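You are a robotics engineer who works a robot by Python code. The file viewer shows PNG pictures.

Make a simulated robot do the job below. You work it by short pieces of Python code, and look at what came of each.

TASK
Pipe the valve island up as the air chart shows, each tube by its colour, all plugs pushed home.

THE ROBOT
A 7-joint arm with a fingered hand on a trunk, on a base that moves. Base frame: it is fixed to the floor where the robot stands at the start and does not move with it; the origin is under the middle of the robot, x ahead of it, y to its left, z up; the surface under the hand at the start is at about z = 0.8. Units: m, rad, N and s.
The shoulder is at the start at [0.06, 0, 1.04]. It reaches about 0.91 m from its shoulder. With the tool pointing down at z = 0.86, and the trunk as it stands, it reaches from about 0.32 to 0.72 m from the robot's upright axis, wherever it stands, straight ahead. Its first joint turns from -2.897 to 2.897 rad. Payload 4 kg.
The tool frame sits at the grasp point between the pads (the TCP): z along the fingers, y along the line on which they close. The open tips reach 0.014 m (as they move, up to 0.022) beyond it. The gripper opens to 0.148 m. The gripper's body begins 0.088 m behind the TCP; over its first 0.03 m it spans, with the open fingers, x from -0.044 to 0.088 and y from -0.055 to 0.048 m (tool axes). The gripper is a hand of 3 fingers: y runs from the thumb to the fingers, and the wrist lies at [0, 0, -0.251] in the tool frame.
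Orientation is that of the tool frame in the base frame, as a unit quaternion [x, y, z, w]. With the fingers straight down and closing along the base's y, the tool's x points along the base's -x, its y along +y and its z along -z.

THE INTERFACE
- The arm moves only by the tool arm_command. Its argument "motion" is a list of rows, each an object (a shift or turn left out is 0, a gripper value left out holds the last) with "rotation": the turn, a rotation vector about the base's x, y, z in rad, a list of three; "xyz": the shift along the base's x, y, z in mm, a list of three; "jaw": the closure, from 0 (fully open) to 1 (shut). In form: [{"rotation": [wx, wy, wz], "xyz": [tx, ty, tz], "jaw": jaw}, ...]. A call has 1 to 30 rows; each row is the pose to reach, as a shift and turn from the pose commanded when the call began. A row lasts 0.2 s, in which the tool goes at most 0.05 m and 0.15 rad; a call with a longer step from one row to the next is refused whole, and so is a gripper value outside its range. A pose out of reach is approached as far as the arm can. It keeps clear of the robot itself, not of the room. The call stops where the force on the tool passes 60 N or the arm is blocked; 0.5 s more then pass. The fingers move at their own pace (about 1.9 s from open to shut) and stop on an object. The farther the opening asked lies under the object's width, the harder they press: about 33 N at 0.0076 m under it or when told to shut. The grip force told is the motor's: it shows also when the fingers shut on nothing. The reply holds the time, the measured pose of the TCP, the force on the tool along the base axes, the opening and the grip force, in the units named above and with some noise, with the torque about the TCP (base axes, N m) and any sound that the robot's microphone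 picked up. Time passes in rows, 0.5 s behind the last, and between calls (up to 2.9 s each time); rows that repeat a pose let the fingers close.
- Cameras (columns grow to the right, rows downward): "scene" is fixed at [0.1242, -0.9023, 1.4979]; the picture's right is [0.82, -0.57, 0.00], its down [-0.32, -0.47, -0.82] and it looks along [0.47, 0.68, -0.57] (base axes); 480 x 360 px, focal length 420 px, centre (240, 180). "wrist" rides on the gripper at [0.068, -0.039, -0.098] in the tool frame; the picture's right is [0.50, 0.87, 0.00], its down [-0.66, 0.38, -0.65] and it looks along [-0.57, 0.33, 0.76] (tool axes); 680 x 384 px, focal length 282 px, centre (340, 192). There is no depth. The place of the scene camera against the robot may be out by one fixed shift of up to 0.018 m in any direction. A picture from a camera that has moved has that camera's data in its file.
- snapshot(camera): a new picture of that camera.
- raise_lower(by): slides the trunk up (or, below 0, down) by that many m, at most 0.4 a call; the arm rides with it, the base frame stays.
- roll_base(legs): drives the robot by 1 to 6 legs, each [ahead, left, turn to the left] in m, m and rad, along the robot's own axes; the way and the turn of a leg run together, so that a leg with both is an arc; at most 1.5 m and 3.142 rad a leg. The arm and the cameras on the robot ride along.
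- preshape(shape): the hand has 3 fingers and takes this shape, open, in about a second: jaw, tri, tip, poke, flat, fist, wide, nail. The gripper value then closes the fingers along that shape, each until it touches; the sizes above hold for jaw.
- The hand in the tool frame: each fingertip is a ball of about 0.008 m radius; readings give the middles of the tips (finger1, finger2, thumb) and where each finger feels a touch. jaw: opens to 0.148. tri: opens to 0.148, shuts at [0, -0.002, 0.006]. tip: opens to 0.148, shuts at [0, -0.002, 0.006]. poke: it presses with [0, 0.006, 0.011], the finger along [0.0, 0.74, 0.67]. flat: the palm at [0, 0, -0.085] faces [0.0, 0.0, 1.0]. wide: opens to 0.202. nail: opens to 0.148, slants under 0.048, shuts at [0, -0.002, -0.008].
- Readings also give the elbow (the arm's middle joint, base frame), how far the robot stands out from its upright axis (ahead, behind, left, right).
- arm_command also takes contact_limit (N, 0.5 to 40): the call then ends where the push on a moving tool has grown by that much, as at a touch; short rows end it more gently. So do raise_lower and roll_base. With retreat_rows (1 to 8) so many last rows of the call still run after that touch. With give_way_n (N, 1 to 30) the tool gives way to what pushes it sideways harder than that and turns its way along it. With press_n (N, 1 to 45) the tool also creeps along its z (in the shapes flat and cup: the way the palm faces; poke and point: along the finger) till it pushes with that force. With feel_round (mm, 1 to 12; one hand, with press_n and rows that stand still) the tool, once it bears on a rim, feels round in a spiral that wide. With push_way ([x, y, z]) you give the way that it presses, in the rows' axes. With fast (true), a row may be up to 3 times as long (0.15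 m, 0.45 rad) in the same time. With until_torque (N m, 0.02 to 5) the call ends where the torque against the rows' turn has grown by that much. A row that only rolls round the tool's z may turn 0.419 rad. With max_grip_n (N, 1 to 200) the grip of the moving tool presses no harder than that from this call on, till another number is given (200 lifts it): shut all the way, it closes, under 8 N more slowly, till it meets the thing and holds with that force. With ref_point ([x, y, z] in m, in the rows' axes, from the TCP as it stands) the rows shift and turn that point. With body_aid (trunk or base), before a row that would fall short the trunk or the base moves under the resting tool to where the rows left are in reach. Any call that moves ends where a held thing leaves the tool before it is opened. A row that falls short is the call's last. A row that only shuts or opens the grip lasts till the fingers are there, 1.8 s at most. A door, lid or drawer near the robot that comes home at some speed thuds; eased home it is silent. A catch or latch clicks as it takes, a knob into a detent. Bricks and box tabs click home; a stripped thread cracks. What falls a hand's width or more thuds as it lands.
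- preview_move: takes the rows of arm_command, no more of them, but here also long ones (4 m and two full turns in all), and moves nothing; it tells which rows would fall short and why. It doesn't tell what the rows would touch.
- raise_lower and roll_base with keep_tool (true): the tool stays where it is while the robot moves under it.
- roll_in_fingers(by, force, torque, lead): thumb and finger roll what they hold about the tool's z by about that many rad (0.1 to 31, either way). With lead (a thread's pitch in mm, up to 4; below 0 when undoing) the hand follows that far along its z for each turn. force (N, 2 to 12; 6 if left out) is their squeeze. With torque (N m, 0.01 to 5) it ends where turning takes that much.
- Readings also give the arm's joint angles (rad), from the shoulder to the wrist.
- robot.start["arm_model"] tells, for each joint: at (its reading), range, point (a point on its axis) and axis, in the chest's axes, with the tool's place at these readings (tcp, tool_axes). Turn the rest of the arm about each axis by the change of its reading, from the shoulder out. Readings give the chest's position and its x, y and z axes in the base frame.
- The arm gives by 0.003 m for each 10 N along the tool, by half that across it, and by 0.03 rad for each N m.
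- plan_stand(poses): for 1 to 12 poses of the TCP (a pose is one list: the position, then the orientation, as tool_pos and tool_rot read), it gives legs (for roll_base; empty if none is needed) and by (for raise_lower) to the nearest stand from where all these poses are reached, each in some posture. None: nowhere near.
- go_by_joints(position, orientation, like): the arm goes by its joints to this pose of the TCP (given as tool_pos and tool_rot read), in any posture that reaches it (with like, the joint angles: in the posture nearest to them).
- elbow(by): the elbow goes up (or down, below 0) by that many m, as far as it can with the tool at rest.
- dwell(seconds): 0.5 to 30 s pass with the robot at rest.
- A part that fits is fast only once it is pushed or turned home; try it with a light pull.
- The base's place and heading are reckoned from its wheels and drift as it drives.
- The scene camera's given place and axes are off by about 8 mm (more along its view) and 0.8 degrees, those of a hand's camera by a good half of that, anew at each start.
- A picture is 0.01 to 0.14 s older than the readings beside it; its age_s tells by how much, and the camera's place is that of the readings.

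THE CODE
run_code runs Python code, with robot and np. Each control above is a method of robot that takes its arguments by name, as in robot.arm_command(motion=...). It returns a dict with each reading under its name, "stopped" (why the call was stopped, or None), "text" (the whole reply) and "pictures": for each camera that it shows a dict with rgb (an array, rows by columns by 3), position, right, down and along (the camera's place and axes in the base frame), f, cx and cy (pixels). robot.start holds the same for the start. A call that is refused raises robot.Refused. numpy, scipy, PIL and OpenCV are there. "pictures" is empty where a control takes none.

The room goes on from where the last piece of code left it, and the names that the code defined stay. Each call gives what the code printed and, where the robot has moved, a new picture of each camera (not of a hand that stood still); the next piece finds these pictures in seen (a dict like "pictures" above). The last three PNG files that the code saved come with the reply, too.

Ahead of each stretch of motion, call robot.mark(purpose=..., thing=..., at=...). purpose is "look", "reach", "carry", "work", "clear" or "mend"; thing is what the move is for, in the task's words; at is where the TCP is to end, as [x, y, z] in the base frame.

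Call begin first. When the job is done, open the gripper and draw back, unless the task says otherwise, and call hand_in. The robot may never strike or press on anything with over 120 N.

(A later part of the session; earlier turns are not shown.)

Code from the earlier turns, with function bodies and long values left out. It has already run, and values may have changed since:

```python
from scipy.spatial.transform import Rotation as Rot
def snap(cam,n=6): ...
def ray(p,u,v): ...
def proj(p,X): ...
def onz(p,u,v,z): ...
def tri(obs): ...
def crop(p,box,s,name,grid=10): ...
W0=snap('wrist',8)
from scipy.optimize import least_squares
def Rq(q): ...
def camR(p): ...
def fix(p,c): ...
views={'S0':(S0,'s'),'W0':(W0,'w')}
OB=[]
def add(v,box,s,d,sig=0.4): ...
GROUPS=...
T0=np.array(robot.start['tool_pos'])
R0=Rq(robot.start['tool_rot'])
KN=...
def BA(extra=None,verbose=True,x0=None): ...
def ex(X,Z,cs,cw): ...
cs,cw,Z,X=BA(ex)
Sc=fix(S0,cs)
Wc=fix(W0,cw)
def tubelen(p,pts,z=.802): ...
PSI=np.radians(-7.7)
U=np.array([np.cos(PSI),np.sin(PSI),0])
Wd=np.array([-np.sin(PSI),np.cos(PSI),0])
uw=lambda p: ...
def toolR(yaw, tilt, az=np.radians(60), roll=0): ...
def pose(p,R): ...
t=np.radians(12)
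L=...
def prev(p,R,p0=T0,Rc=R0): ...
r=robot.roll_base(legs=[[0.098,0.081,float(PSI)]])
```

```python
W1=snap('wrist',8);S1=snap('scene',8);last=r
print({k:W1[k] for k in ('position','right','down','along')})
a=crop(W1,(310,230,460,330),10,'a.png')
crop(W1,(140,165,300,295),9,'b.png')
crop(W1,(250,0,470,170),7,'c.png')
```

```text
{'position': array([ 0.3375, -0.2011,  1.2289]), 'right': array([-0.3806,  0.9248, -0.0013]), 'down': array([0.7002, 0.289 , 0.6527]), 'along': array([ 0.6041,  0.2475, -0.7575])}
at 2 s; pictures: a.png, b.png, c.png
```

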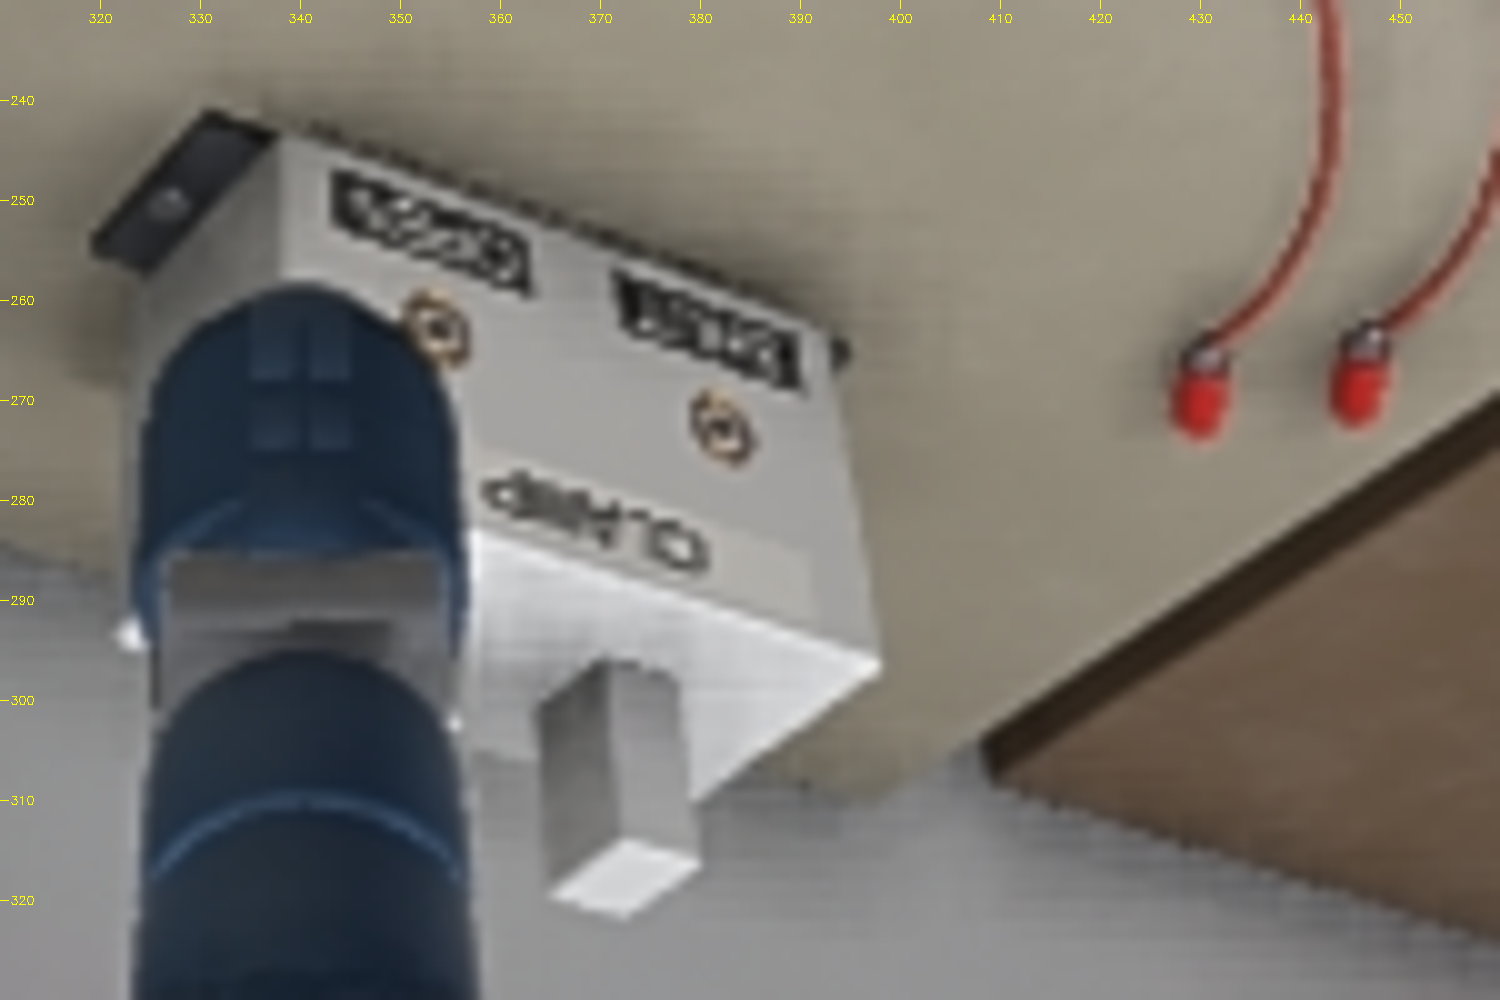

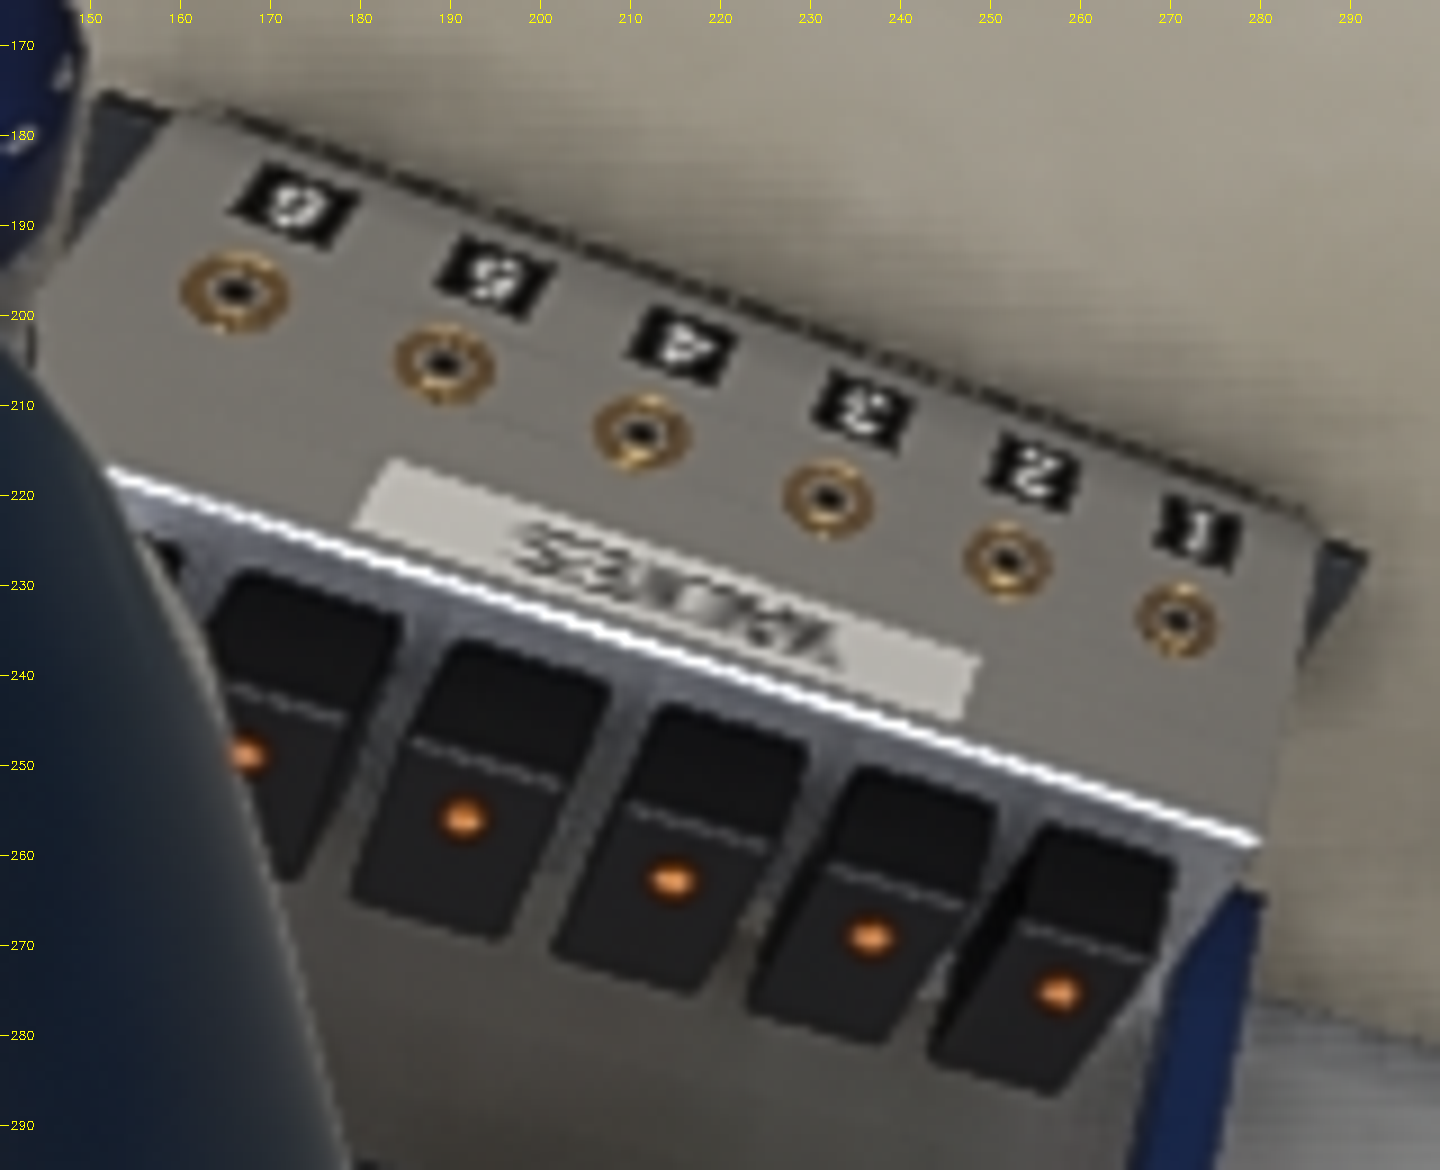

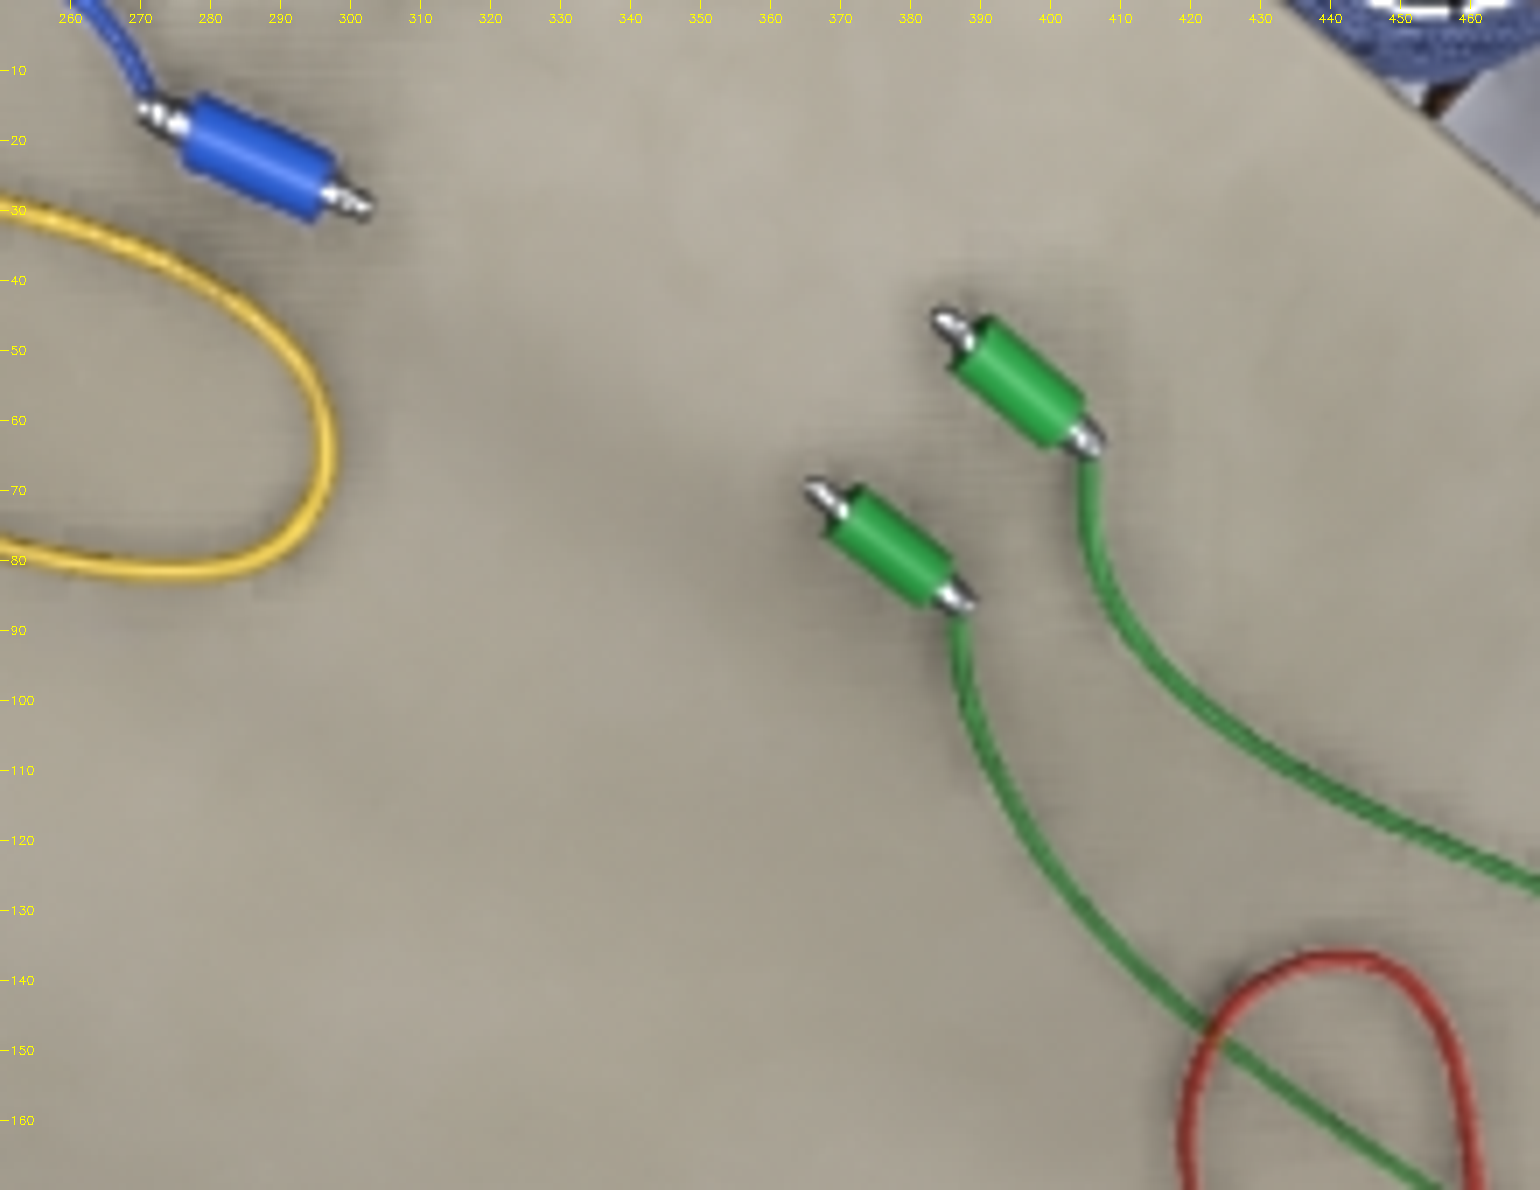

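```python
from scipy.spatial.transform import Slerp
views['W1']=(W1,'w')
add('W1',(310,230),10,{'cR':(437,329),'cL':(723,428),'ctl':(883,665),'cfoot':(210,109),'cscrew':(171,203),'redB':(1201,394),'redA':(1359,382)},0.4)
add('W1',(140,165),9,{'v1':(1177,621),'v2':(1007,561),'v3':(828,498),'v4':(641,433),'v5':(444,364),'v6':(236,292),'l1':(1058,993),'l2':(870,938),'l3':(672,881),'l4':(464,818),'vtl':(1261,843),'vlab1':(982,657)},0.3)
add('W1',(250,0),7,{'blueB':(258,158),'greenA':(1015,382),'greenB':(886,546),'x2':(1212,1035)},0.4)
cs,cw,Z,X=BA(ex)
for k in ('blueA','blueB','v1','cR'): print(k,X[k])
CMD=[np.array(last['tool_pos']),Rq(last['tool_rot'])]
LOG=[]
def state(r): return np.array(r['tool_pos']),Rq(r['tool_rot'])
def path_rows(wps,jaw=None,vmax=0.042,wmax=0.13,smooth=0.25,jaw0=None,ease=True):
    # wps: list of (pos,R); corners are rounded, speed eased at both ends
    Ps=[CMD[0]]+[np.array(w[0],float) for w in wps];Rs=[CMD[1]]+[w[1] for w in wps]
    seg=[max(np.linalg.norm(Ps[i+1]-Ps[i])/vmax,Rot.from_matrix(Rs[i+1]@Rs[i].T).magnitude()/wmax,1e-3) for i in range(len(wps))]
    s=np.r_[0,np.cumsum(seg)];T=s[-1]
    n=int(np.ceil(T+(1.5 if ease and T>1.5 else 0)));n=max(n,1)
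    v=np.ones(n)
    if ease and n>=4: v[0]=v[-1]=0.45; v[1]=v[-2]=0.85
    ss=np.cumsum(v)/v.sum()*T
    sl=Slerp(s,Rot.from_matrix(np.array(Rs)));Pa=np.array(Ps)
    f=lambda x:np.array([np.interp(x,s,Pa[:,k]) for k in range(3)])
    rows=[]
    for i,x in enumerate(ss):
        x=min(x,T);h=min(x,T-x,1.0)
        p=np.mean([f(x+d) for d in np.linspace(-h,h,7)],0)
        row={'xyz':[float(a) for a in (p-CMD[0])*1000],'rotation':[float(a) for a in (sl(x)*Rot.from_matrix(CMD[1]).inv()).as_rotvec()]}
        if jaw is not None: row['jaw']=float(jaw if jaw0 is None else jaw0+(jaw-jaw0)*min(1,(i+1)/max(1,n-1)))
        rows.append(row)
    return rows
def send(rows,show=True,**kw):
    global last
    r=robot.arm_command(motion=rows,**kw);last=r;LOG.append({k:v for k,v in r.items() if k!='pictures'})
    if r['stopped'] or kw.get('press_n') or kw.get('give_way_n'):
        CMD[0],CMD[1]=state(r)
    else:
        CMD[0]=CMD[0]+np.array(rows[-1].get('xyz',[0,0,0]))/1000;CMD[1]=Rot.from_rotvec(rows[-1].get('rotation',[0,0,0])).as_matrix()@CMD[1]
    if show:
        print('\n'.join(l for l in r['text'].split('\n') if not l.startswith(('chest','stands','robot x','elbow','shape'))))
        p,R=state(r);print('err mm',np.round((p-CMD[0])*1000,1),'deg',np.round(np.degrees(Rot.from_matrix(R@CMD[1].T).as_rotvec()),2))
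    return r
def go(wps,jaw=None,jaw0=None,vmax=0.042,wmax=0.13,**kw):
    return send(path_rows(wps,jaw,vmax,wmax,jaw0=jaw0),**kw)
TILT=np.radians(12)
Rb=toolR(np.radians(91.7),TILT)
tgt=X['blueB']+[0,0,.007]-0.13*Rb[:,2]
robot.mark(purpose='reach',thing='blue tube, first plug',at=list(map(float,tgt)))
r=go([(tgt,Rb)],jaw=0.72)
```

```text
cost
16.120777530261922
cs
[-0.0027 -0.0006  0.0125 -0.0079  0.0124 -0.0104]
cw
[-0.0009  0.0022  0.0059  0.      0.0134 -0.0032]
sd
[0.0043 0.0028 0.004  0.0034 0.0048 0.0039 0.003  0.002  0.0028 0.0034 0.0037 0.0041 0.004  0.0043 0.0039 0.0043 0.0043]
{'plug': np.float64(0.8065929581780549), 'port': np.float64(0.8474784839568924), 'led': np.float64(0.9268981663131597), 'vt': np.float64(0.8949279182599507), 'ct': np.float64(0.8960474997487742)}
big []
blueA [ 0.3946 -0.2322  0.8066]
blueB [ 0.4352 -0.232   0.8066]
v1 [ 0.7992 -0.1556  0.8475]
cR [0.8245 0.041  0.8475]
time: 3.5
tool_pos: [0.4366, -0.2598, 0.9405]
tool_rot: [0.242, 0.965, 0.103, -0.027]
ft_force: [-0.1, 0.3, -0.1]
ft_torque: [-0.02, 0.0, -0.01]
width: 0.0504
gripper_force: 12.2
fingertips: [[0.0266, 0.0145, 0.0062], [-0.0254, 0.0146, 0.0054], [0.0005, -0.0344, 0.0057]]
joint angles: [-1.595, -0.675, -2.094, 1.702, -0.436, 1.25, -1.602]
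joints allow a turn about the tool's z of: [4.712, -1.92]
trunk travel left (down, up): [-0.475, 0.115]
err mm [ 0.6 -0.7 -0.3] deg [ 0.22 -0.25  0.12]
at 4 s; pictures: scene, wrist
```

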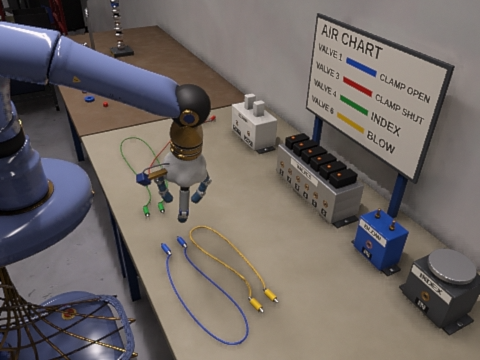

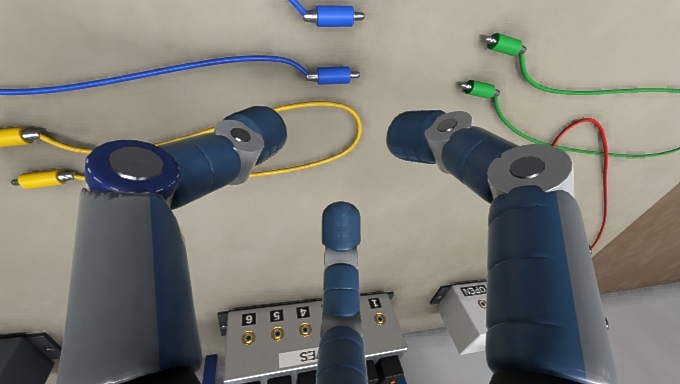

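```python
W2=snap('wrist',8);S2=snap('scene',8)
print(r['text'])
crop(W2,(60,0,400,220),5,'a.png',20)
crop(W2,(360,0,680,220),5,'b.png',20)
crop(S2,(125,120,235,270),9,'c.png')
```

```text
time: 3.5
tool_pos: [0.4366, -0.2598, 0.9405]
tool_rot: [0.242, 0.965, 0.103, -0.027]
ft_force: [-0.1, 0.3, -0.1]
ft_torque: [-0.02, 0.0, -0.01]
width: 0.0504
gripper_force: 12.2
shape: jaw
fingertips: [[0.0266, 0.0145, 0.0062], [-0.0254, 0.0146, 0.0054], [0.0005, -0.0344, 0.0057]]
joint angles: [-1.595, -0.675, -2.094, 1.702, -0.436, 1.25, -1.602]
elbow: [0.1674, -0.1588, 1.2904]
joints allow a turn about the tool's z of: [4.712, -1.92]
trunk travel left (down, up): [-0.475, 0.115]
robot x, y, heading: [0.1021, 0.0782, -0.137]
stands out: [0.445, 0.353, 0.318, 0.396]
chest position: [0.104, 0.0757, 1.0407]
chest axes: [[0.9913, -0.1316, 0.0], [0.1316, 0.9913, 0.0001], [0.0, -0.0001, 1.0]]
at 4 s; pictures: a.png, b.png, c.png
```

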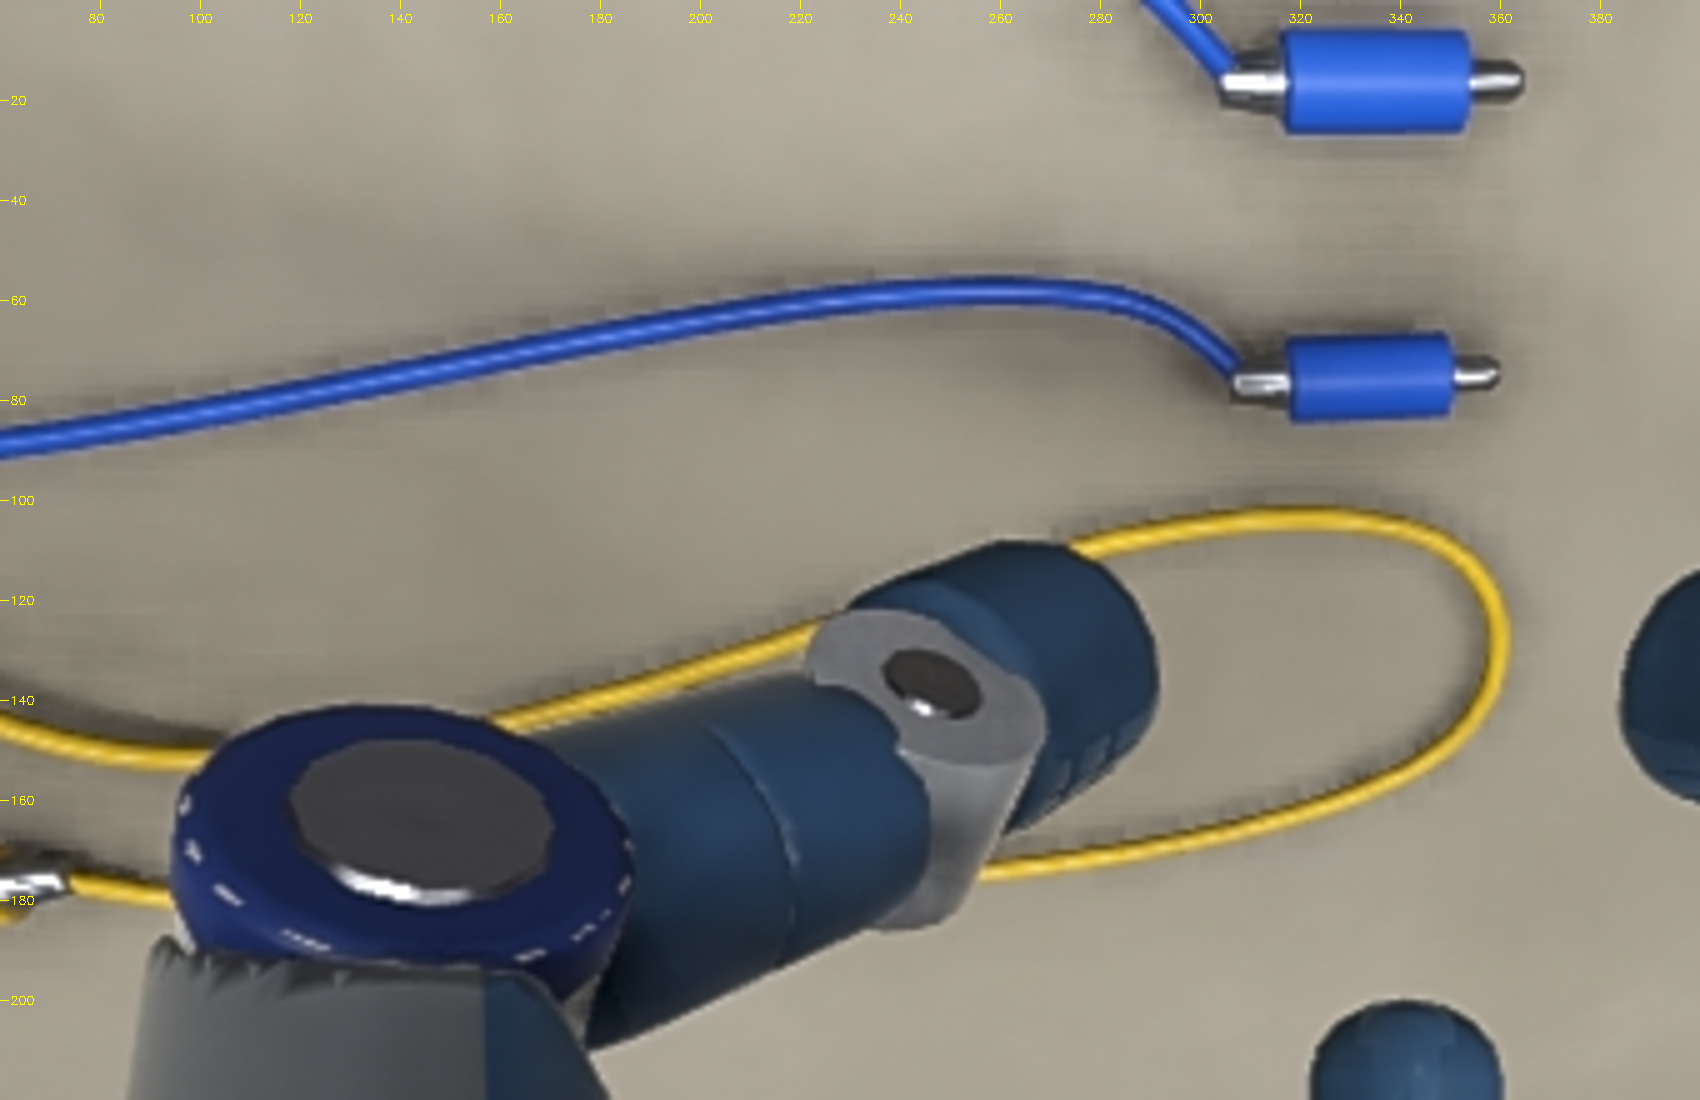

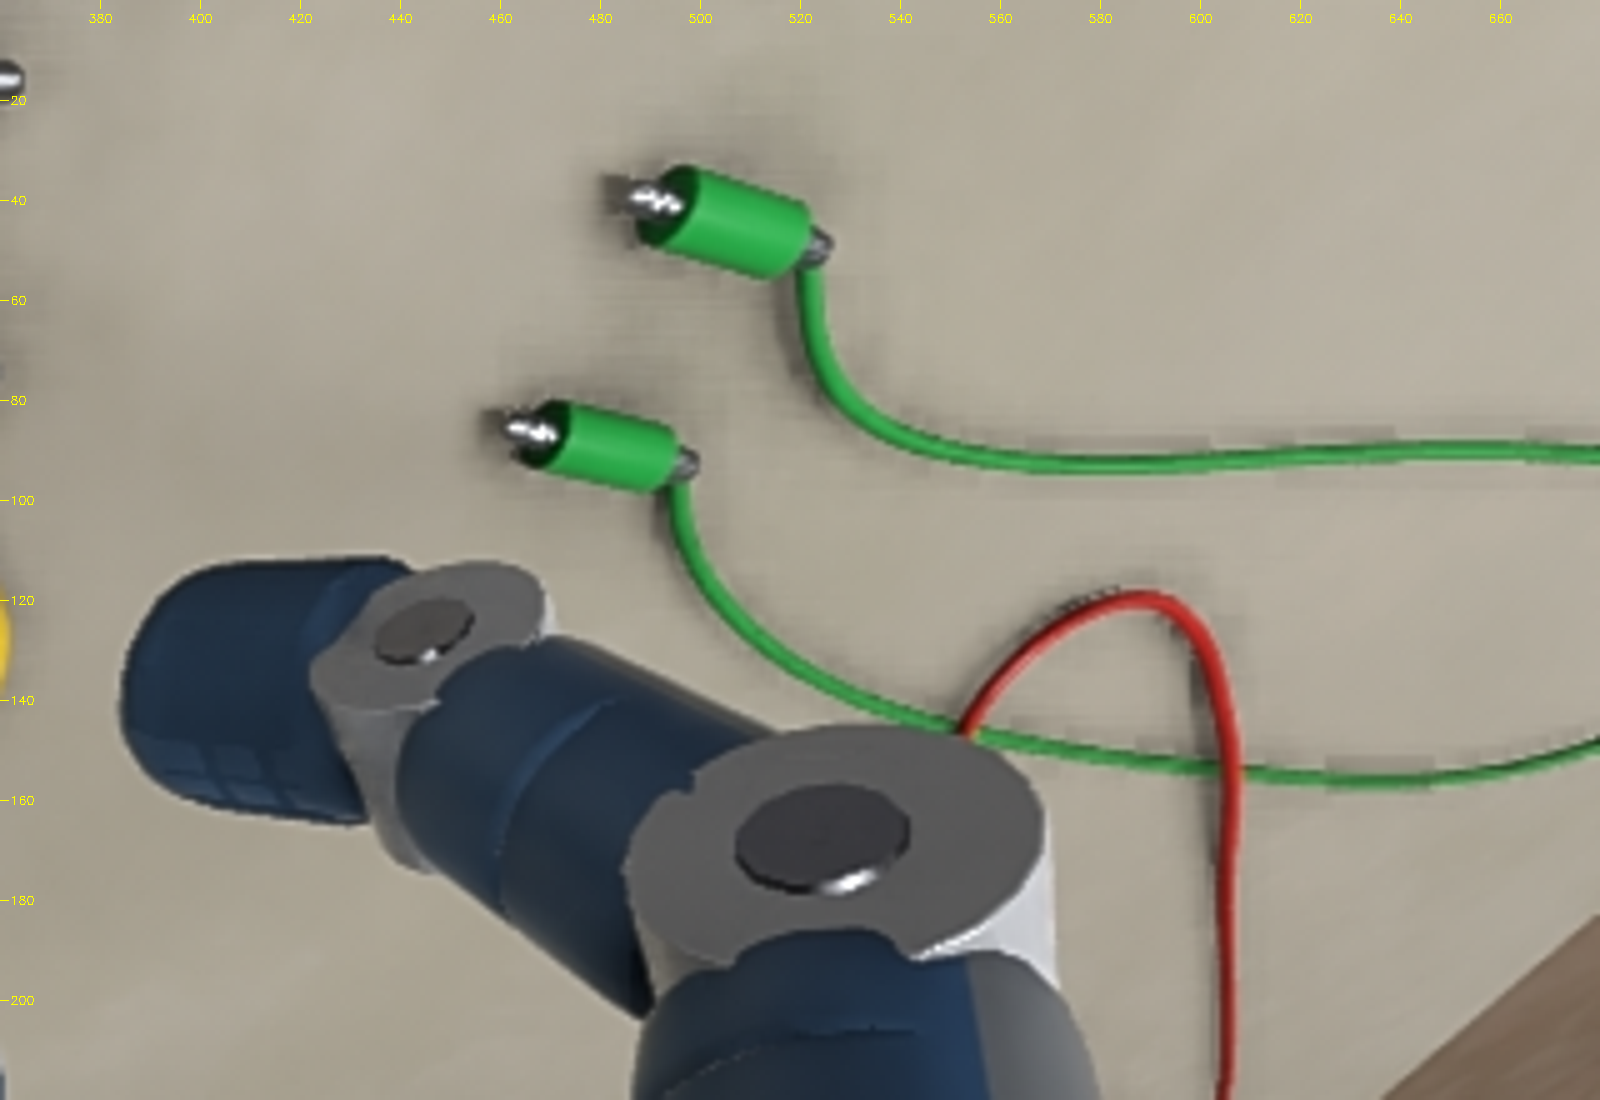

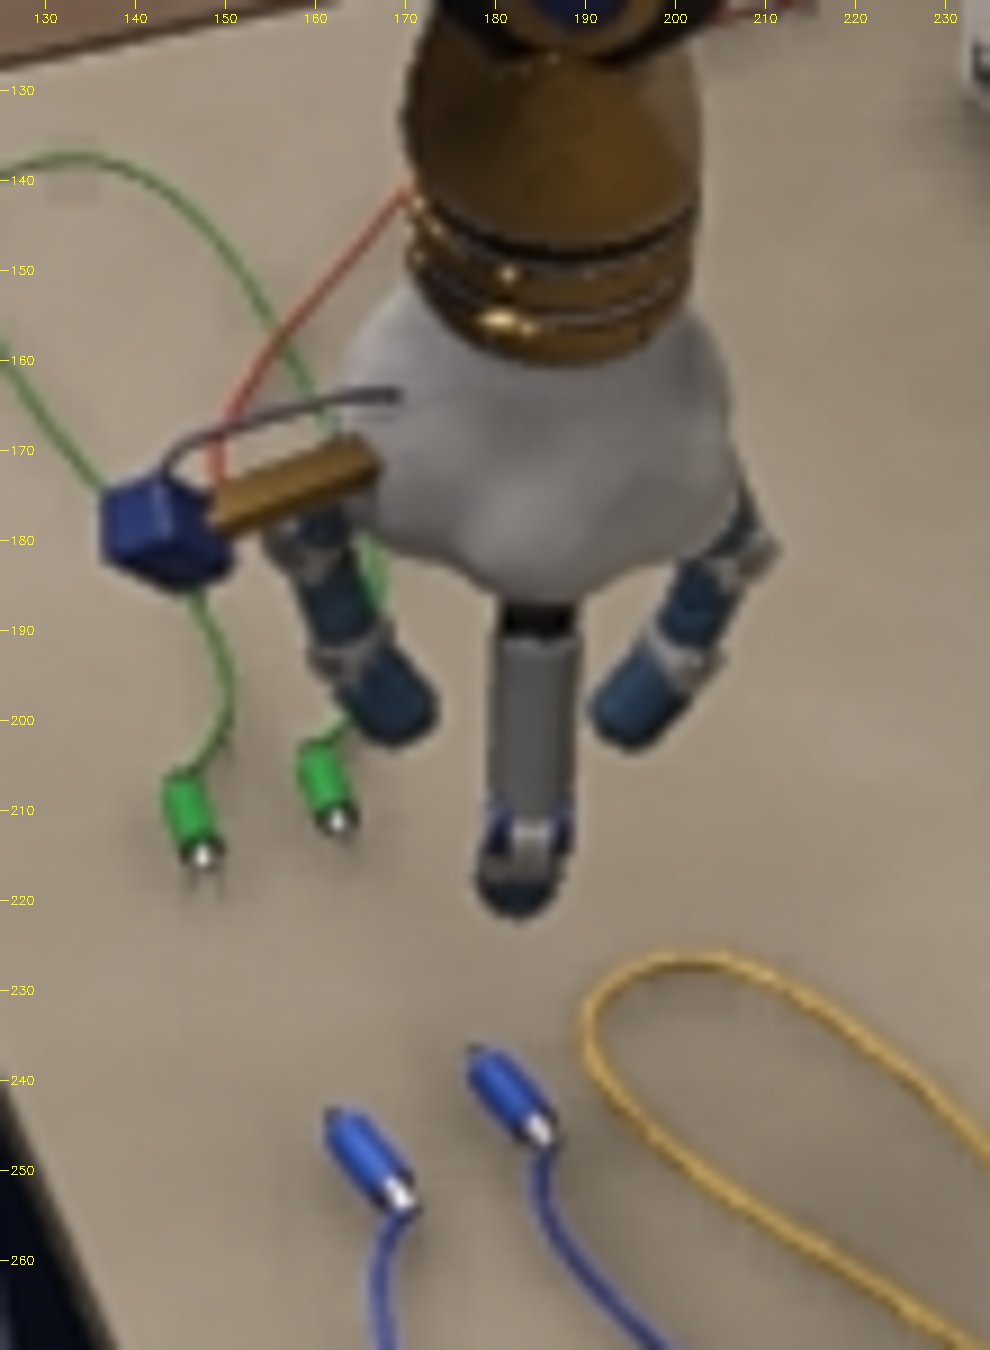

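```python
views['W2']=(W2,'w')
add('W2',(60,0),5,{'blueA':(1376,82),'blueB':(1370,377)},0.3)
add('W2',(360,0),5,{'greenA':(724,222),'greenB':(598,446),'x1':(1232,769)},0.5)
crop(W2,(210,280,500,384),6,'a.png')
def intool(p,T,R):
    q=dict(p);q['position']=R.T@(p['position']-T)
    for k in ('right','down','along'): q[k]=R.T@p[k]
    return q
for W,rr in ((W0,robot.start),(W2,r)):
    q=intool(W,*state(rr));print([q[k] for k in ('position','right','down','along')])
CT=dict(W0);CT['position']=np.array([0.068,-0.039,-0.098]);a_=np.radians(150);el=np.arcsin(0.757)
CT['right']=np.array([0.5,0.866,0]);CT['along']=np.array([np.cos(a_)*np.cos(el),np.sin(a_)*np.cos(el),np.sin(el)]);CT['down']=np.cross(CT['along'],CT['right'])
def onplane(p,u,v,n,d):
    o,e=ray(p,u,v);return o+e*(d-o@n)/(e@n)
for c in (np.zeros(6),cw):
  Cc=fix(CT,c)
  er=np.array([np.cos(np.pi/6),np.sin(np.pi/6),0]);et=np.array([0.5,-0.866,0])
  for nm,px,off in [('open mid',(589.4,163),.010),('open dist',(561,84.6),.009),('now mid',(524.6,167.6),.010),('now dist',(445,126),.009),('now tipend',(385,140),0)]:
    P=onplane(Cc,*px,et,off);print(nm,round(P@er,4),round(P[2],4))
  print(proj(Cc,np.array(r['fingertips'])))
```

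```text
[array([ 0.0683, -0.0376, -0.0991]), array([0.5002, 0.8659, 0.0039]), array([-0.6543,  0.381 , -0.6531]), array([-0.5671,  0.3241,  0.7572])]
[array([ 0.0711, -0.0395, -0.0973]), array([0.5012, 0.8652, 0.0014]), array([-0.6556,  0.3808, -0.652 ]), array([-0.5647,  0.3259,  0.7582])]
open mid 0.0687 -0.0473
open dist 0.0805 -0.0145
now mid 0.0582 -0.0418
now dist 0.0476 -0.0087
now tipend 0.024 0.0153
[[400.4502 143.1938]
 [339.4644 218.5242]
 [268.8575 139.9776]]
open mid 0.064 -0.0484
open dist 0.0752 -0.0178
now mid 0.0542 -0.0432
now dist 0.0446 -0.0128
now tipend 0.023 0.0101
[[402.1225 135.7131]
 [337.4663 215.3521]
 [263.68   131.3922]]
at 4 s; pictures: a.png
```

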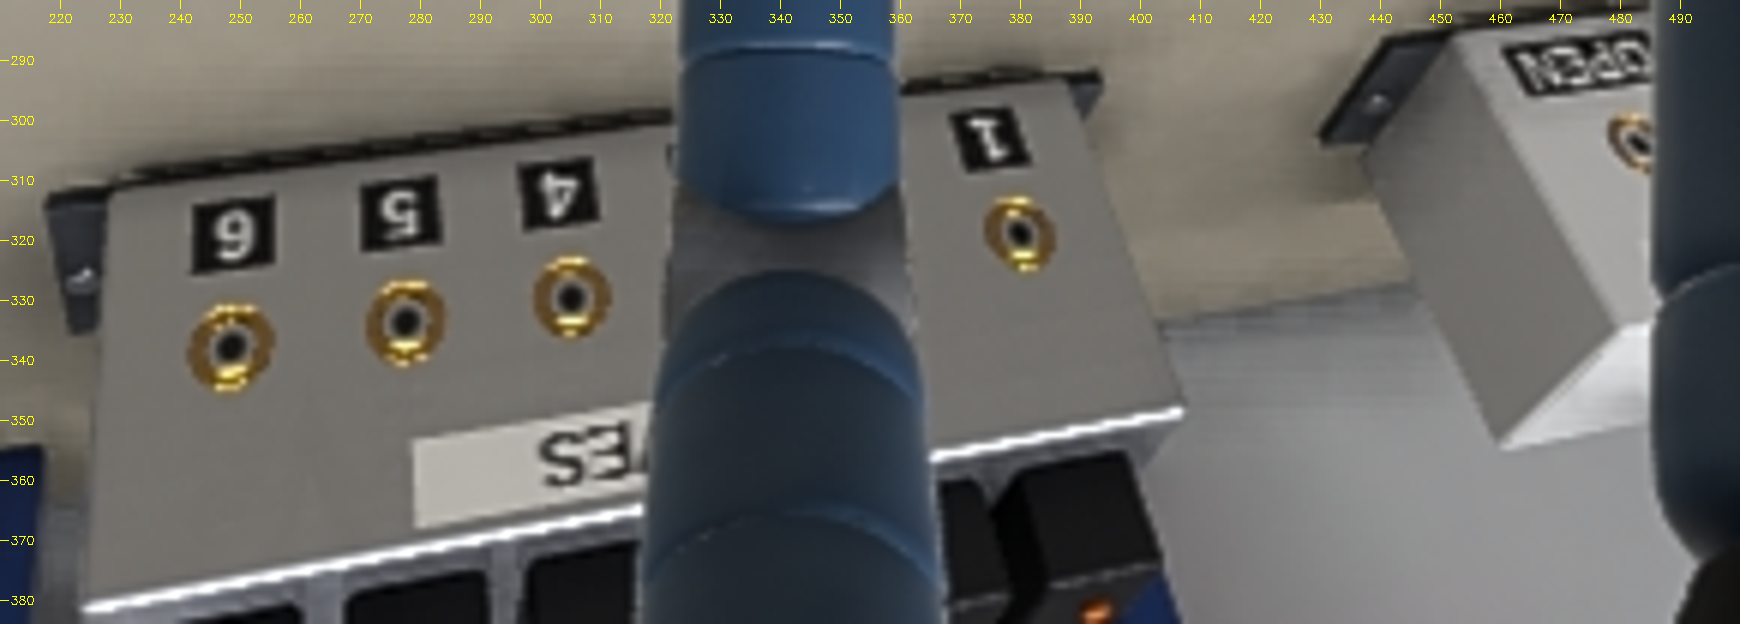

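```python
for i in range(4):
    p=robot.snapshot(camera='wrist')['pictures']['wrist'];print(p['position'],p['along'],p['age_s'])
print(r['pictures']['wrist']['position'],r['pictures']['wrist']['along'],seen['wrist']['position'],seen['wrist']['along'])
print(CMD[0]+CMD[1]@CT['position'],CMD[1]@CT['along'])
AM=robot.start['arm_model']
def fk(rr):
    q=np.array(rr['joint angles'])-AM['at'];M=np.eye(3);t=np.zeros(3)
    for a,p,d in zip(AM['axis'],AM['point'],q):
        a=np.array(a)/np.linalg.norm(a);Ri=Rot.from_rotvec(a*d).as_matrix();t=t+M@(p-Ri@p);M=M@Ri
    C=np.array(rr['chest axes']).T
    return np.array(rr['chest position'])+C@(t+M@AM['tcp']),C@M@np.array(AM['tool_axes']).T
print(fk(r)[0],r['tool_pos'],CMD[0])
add('W2',(210,280),6,{'v6':(231,347),'v5':(406,322),'v4':(572,297),'v1':(1020,233),'vtl':(1186,411),'vtr':(80,611),'cR':(1636,142),'cscrew':(1378,103),'cfoot':(1383,36),'ctr':(1617,330),'ctb':(1500,448)},0.3)
cs,cw,Z,X=BA(ex)
for k in ('blueA','blueB','v1','cR'): print(k,X[k])
```

```text
[ 0.3555 -0.2816  1.0355] [ 0.65    0.181  -0.7381] 0.028
[ 0.3555 -0.2816  1.0355] [ 0.65    0.181  -0.7381] 0.028
[ 0.3555 -0.2816  1.0355] [ 0.65    0.181  -0.7381] 0.028
[ 0.3555 -0.2816  1.0355] [ 0.65    0.181  -0.7381] 0.028
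Traceback (most recent call last):
  File "code15", line 4, in <module>
    print(r['pictures']['wrist']['position'],r['pictures']['wrist']['along'],seen['wrist']['position'],seen['wrist']['along'])
          ~~~~~~~~~~~~~^^^^^^^^^
KeyError: 'wrist'
at 4 s; pictures: none, as the robot has not moved
```

```python
print(seen['wrist']['position'],seen['wrist']['along'])
print(CMD[0]+CMD[1]@CT['position'],CMD[1]@CT['along'])
AM=robot.start['arm_model']
def fk(rr):
    q=np.array(rr['joint angles'])-AM['at'];M=np.eye(3);t=np.zeros(3)
    for a,p,d in zip(AM['axis'],AM['point'],q):
        a=np.array(a)/np.linalg.norm(a);p=np.array(p);Ri=Rot.from_rotvec(a*d).as_matrix();t=t+M@(p-Ri@p);M=M@Ri
    C=np.array(rr['chest axes']).T
    return np.array(rr['chest position'])+C@(t+M@AM['tcp']),C@M@np.array(AM['tool_axes']).T
print(fk(r)[0],r['tool_pos'],CMD[0])
add('W2',(210,280),6,{'v6':(231,347),'v5':(406,322),'v4':(572,297),'v1':(1020,233),'vtl':(1186,411),'vtr':(80,611),'cR':(1636,142),'cscrew':(1378,103),'cfoot':(1383,36),'ctr':(1617,330),'ctb':(1500,448)},0.3)
def BA(extra=None,verbose=True):
    names=sorted({o[1] for o in OB}); ix={n:i for i,n in enumerate(names)}; G=list(GROUPS); WV=[k for k in views if views[k][1]=='w']
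    X0=[]
    for n in names:
        ob=[(fix(views[o[0]][0],cs if views[o[0]][1]=='s' else cw),o[2],o[3]) for o in OB if o[1]==n]
        X0.append(tri(ob)[0] if len(ob)>1 else onz(*ob[0],0.85))
    n0=12+6*len(WV)
    x=np.r_[cs,cw,np.zeros(6*len(WV)),[np.mean([X0[ix[n]][2] for n in GROUPS[g] if n in ix]) for g in G],np.ravel(X0)]
    def un(x): return x[:6],x[6:12],dict(zip(WV,x[12:n0].reshape(-1,6))),dict(zip(G,x[n0:n0+len(G)])),dict(zip(names,x[n0+len(G):].reshape(-1,3)))
    byv={v:([o[1] for o in OB if o[0]==v],np.array([o[2:] for o in OB if o[0]==v])) for v in views if any(o[0]==v for o in OB)}
    def f(x):
        cs,cw,D,Z,X=un(x); V={k:fix(p,cs if t=='s' else cw+D[k]) for k,(p,t) in views.items()}
        r=[((proj(V[v],np.array([X[n] for n in ns]))-A[:,:2])/A[:,2:]).ravel() for v,(ns,A) in byv.items()]
        r+=[(proj(V[v],Y)-[u,w])/s for v,Y,u,w,s in KN]
        r+=[cs[:3]/[.009,.009,.013],cs[3:]/.012,cw[:3]/.004,cw[3:]/.007]
        for k in WV: r.append(D[k]/(np.array([.0006]*3+[.002]*3)*VS.get(k,1)))
        for g in G: r.append([(X[n][2]-Z[g])/.0003 for n in GROUPS[g] if n in ix])
        if extra: r.append(extra(X,Z,cs,cw))
        return np.concatenate(r)
    s=least_squares(f,x,x_scale=1e-3,loss='soft_l1',f_scale=2)
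    a,b,D,Z,X=un(s.x)
    if verbose:
        C=np.linalg.pinv(s.jac.T@s.jac); sd=np.sqrt(np.diag(C))
        print('cost',round(s.cost,1),'\ncs',a,sd[:6],'\ncw',b,sd[6:12],'\n',{k:round(v,4) for k,v in Z.items()},sd[n0:n0+len(G)])
        for k in WV: print(k,D[k])
        lab=[(v,n,s_) for v,(ns,A) in byv.items() for n,s_ in zip(ns,A[:,2])]
        rr=f(s.x)[:2*len(lab)].reshape(-1,2)
        print('big',[(o[0],o[1],np.round(e*o[2],1)) for o,e in zip(lab,rr) if np.abs(e).max()>2])
    global DV; DV=D
    return a,b,Z,X
VS={'W0':4}
KN=[('S0',Y,u,w,2.0) for _,Y,u,w,_ in KN]
T2,R2=state(r)
KN+=[('S0',T2+R2@np.array([0.026,0.015,0.006]),125+398/9,120+710/9,1.0),('S0',T2+R2@np.array([-0.026,0.015,0.006]),125+629/9,120+712/9,1.0)]
cs,cw,Z,X=BA(ex)
for k in ('blueA','blueB','v1','v6','cR'): print(k,X[k])
```

```text
[ 0.3555 -0.2816  1.0354] [ 0.6499  0.1812 -0.7381]
[ 0.3582 -0.2815  1.0367] [ 0.6485  0.1767 -0.7405]
[ 0.4367 -0.2586  0.9408] [0.4366, -0.2598, 0.9405] [ 0.436  -0.2591  0.9408]
cost 20.9 
cs [-0.0034  0.0002 -0.0003 -0.0067  0.0184 -0.0103] [0.0048 0.0027 0.0051 0.0028 0.0054 0.0042] 
cw [-0.0021  0.0032  0.0029 -0.0045  0.0082 -0.0008] [0.0021 0.0017 0.0028 0.0036 0.0039 0.0044] 
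 {'plug': np.float64(0.8052), 'port': np.float64(0.8477), 'led': np.float64(0.9283), 'vt': np.float64(0.8966), 'ct': np.float64(0.897)} [0.0026 0.0026 0.0025 0.0025 0.0027]
W0 [-0.001  -0.0009 -0.0001  0.0004  0.0022 -0.0008]
W1 [ 0.0001  0.0001  0.0002 -0.0002  0.0001 -0.0005]
W2 [-0.0001  0.     -0.0002 -0.0002  0.0004  0.0005]
big [('W0', 'ctr', array([-1. , -0.1]))]
blueA [ 0.3969 -0.2346  0.8052]
blueB [ 0.438  -0.2345  0.8052]
v1 [ 0.8069 -0.1585  0.8478]
v6 [ 0.7803 -0.3573  0.8477]
cR [0.8333 0.04   0.8477]
at 4 s; pictures: none, as the robot has not moved
```

```python
Wc=fix(W2,cw+DV['W2'])
pp=[onz(Wc,u,v,Z['plug']) for u,v in [(306.3,76.7),(317.7,76),(350.3,74.7),(360.2,74.4)]]
print(pp,np.linalg.norm(np.diff(pp,axis=0),axis=1),np.degrees(np.arctan2(*(pp[3]-pp[0])[1::-1])))
o,d1=ray(Wc,334,66.7);o,d2=ray(Wc,334,84.0);print('dia',np.arccos(d1@d2)*np.linalg.norm(X['blueB']-o))
AZ=np.radians(30);ER=np.array([np.cos(AZ),np.sin(AZ),0]);ET=np.array([-np.sin(AZ),np.cos(AZ),0])
PIN=-0.0084*ER+[0,0,0.006]
def tcp(pin,R): return np.array(pin)-R@PIN
fdir=lambda yaw:np.array([np.cos(yaw),np.sin(yaw),0])
yawB=np.radians(92);Rb=toolR(yawB,np.radians(45),AZ)
pinB=X['blueB']-0.007*fdir(yawB)
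tgt=tcp(pinB+[0,0,0.04]-0.015*fdir(yawB),Rb)
rows=path_rows([(tgt,Rb)],jaw=0.80)
print(robot.preview_move(motion=rows)['text'])
robot.mark(purpose='reach',thing='blue tube, first plug',at=list(map(float,tgt)))
r=send(rows)
```

```text
[array([ 0.4383, -0.2569,  0.8052]), array([ 0.4381, -0.2478,  0.8052]), array([ 0.438 , -0.2208,  0.8052]), array([ 0.438 , -0.2123,  0.8052])] [0.0092 0.027  0.0084] 90.39863575612664
dia 0.012956620741476703
every row is in reach
fingertips at the last pose, as now bent (base frame): [[0.438, -0.231, 0.873], [0.464, -0.261, 0.843], [0.41, -0.264, 0.84]]
time: 5.6
tool_pos: [0.4387, -0.2546, 0.8563]
tool_rot: [0.449, 0.808, 0.328, -0.196]
ft_force: [-0.3, -0.5, -0.9]
ft_torque: [-0.02, 0.01, -0.01]
width: 0.0283
gripper_force: 0.1
fingertips: [[0.0191, 0.0103, 0.0063], [-0.0194, 0.0109, 0.0062], [-0.0003, -0.0232, 0.0061]]
joint angles: [-1.742, -1.159, -2.244, 1.278, -0.286, 1.616, -1.244]
joints allow a turn about the tool's z of: [4.363, -1.92]
trunk travel left (down, up): [-0.475, 0.115]
err mm [-0.1  0.1  0.9] deg [-0.08 -0.06 -0.14]
at 6 s; pictures: scene, wrist
```

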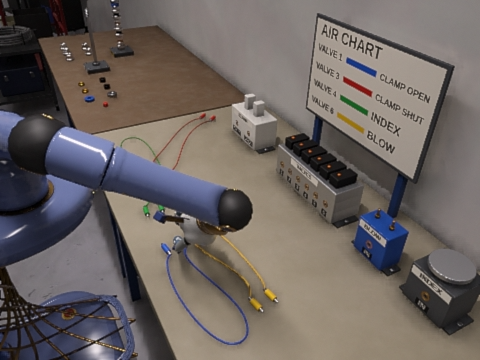

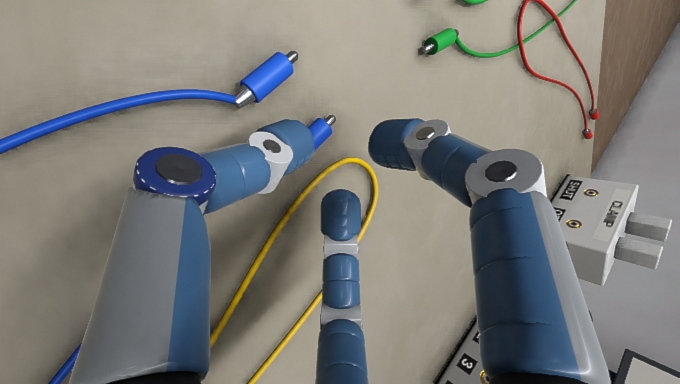

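```python
W3=dict(seen['wrist']);S3=dict(seen['scene']);r3=r
print(W3['position']-(CMD[0]+CMD[1]@CT['position']))
crop(W3,(220,30,440,250),7,'a.png',20)
crop(W3,(520,90,680,300),7,'b.png',20)
crop(W3,(400,0,620,100),7,'c.png',20)
```

```text
[-0.0022  0.001   0.0013]
at 6 s; pictures: a.png, b.png, c.png
```

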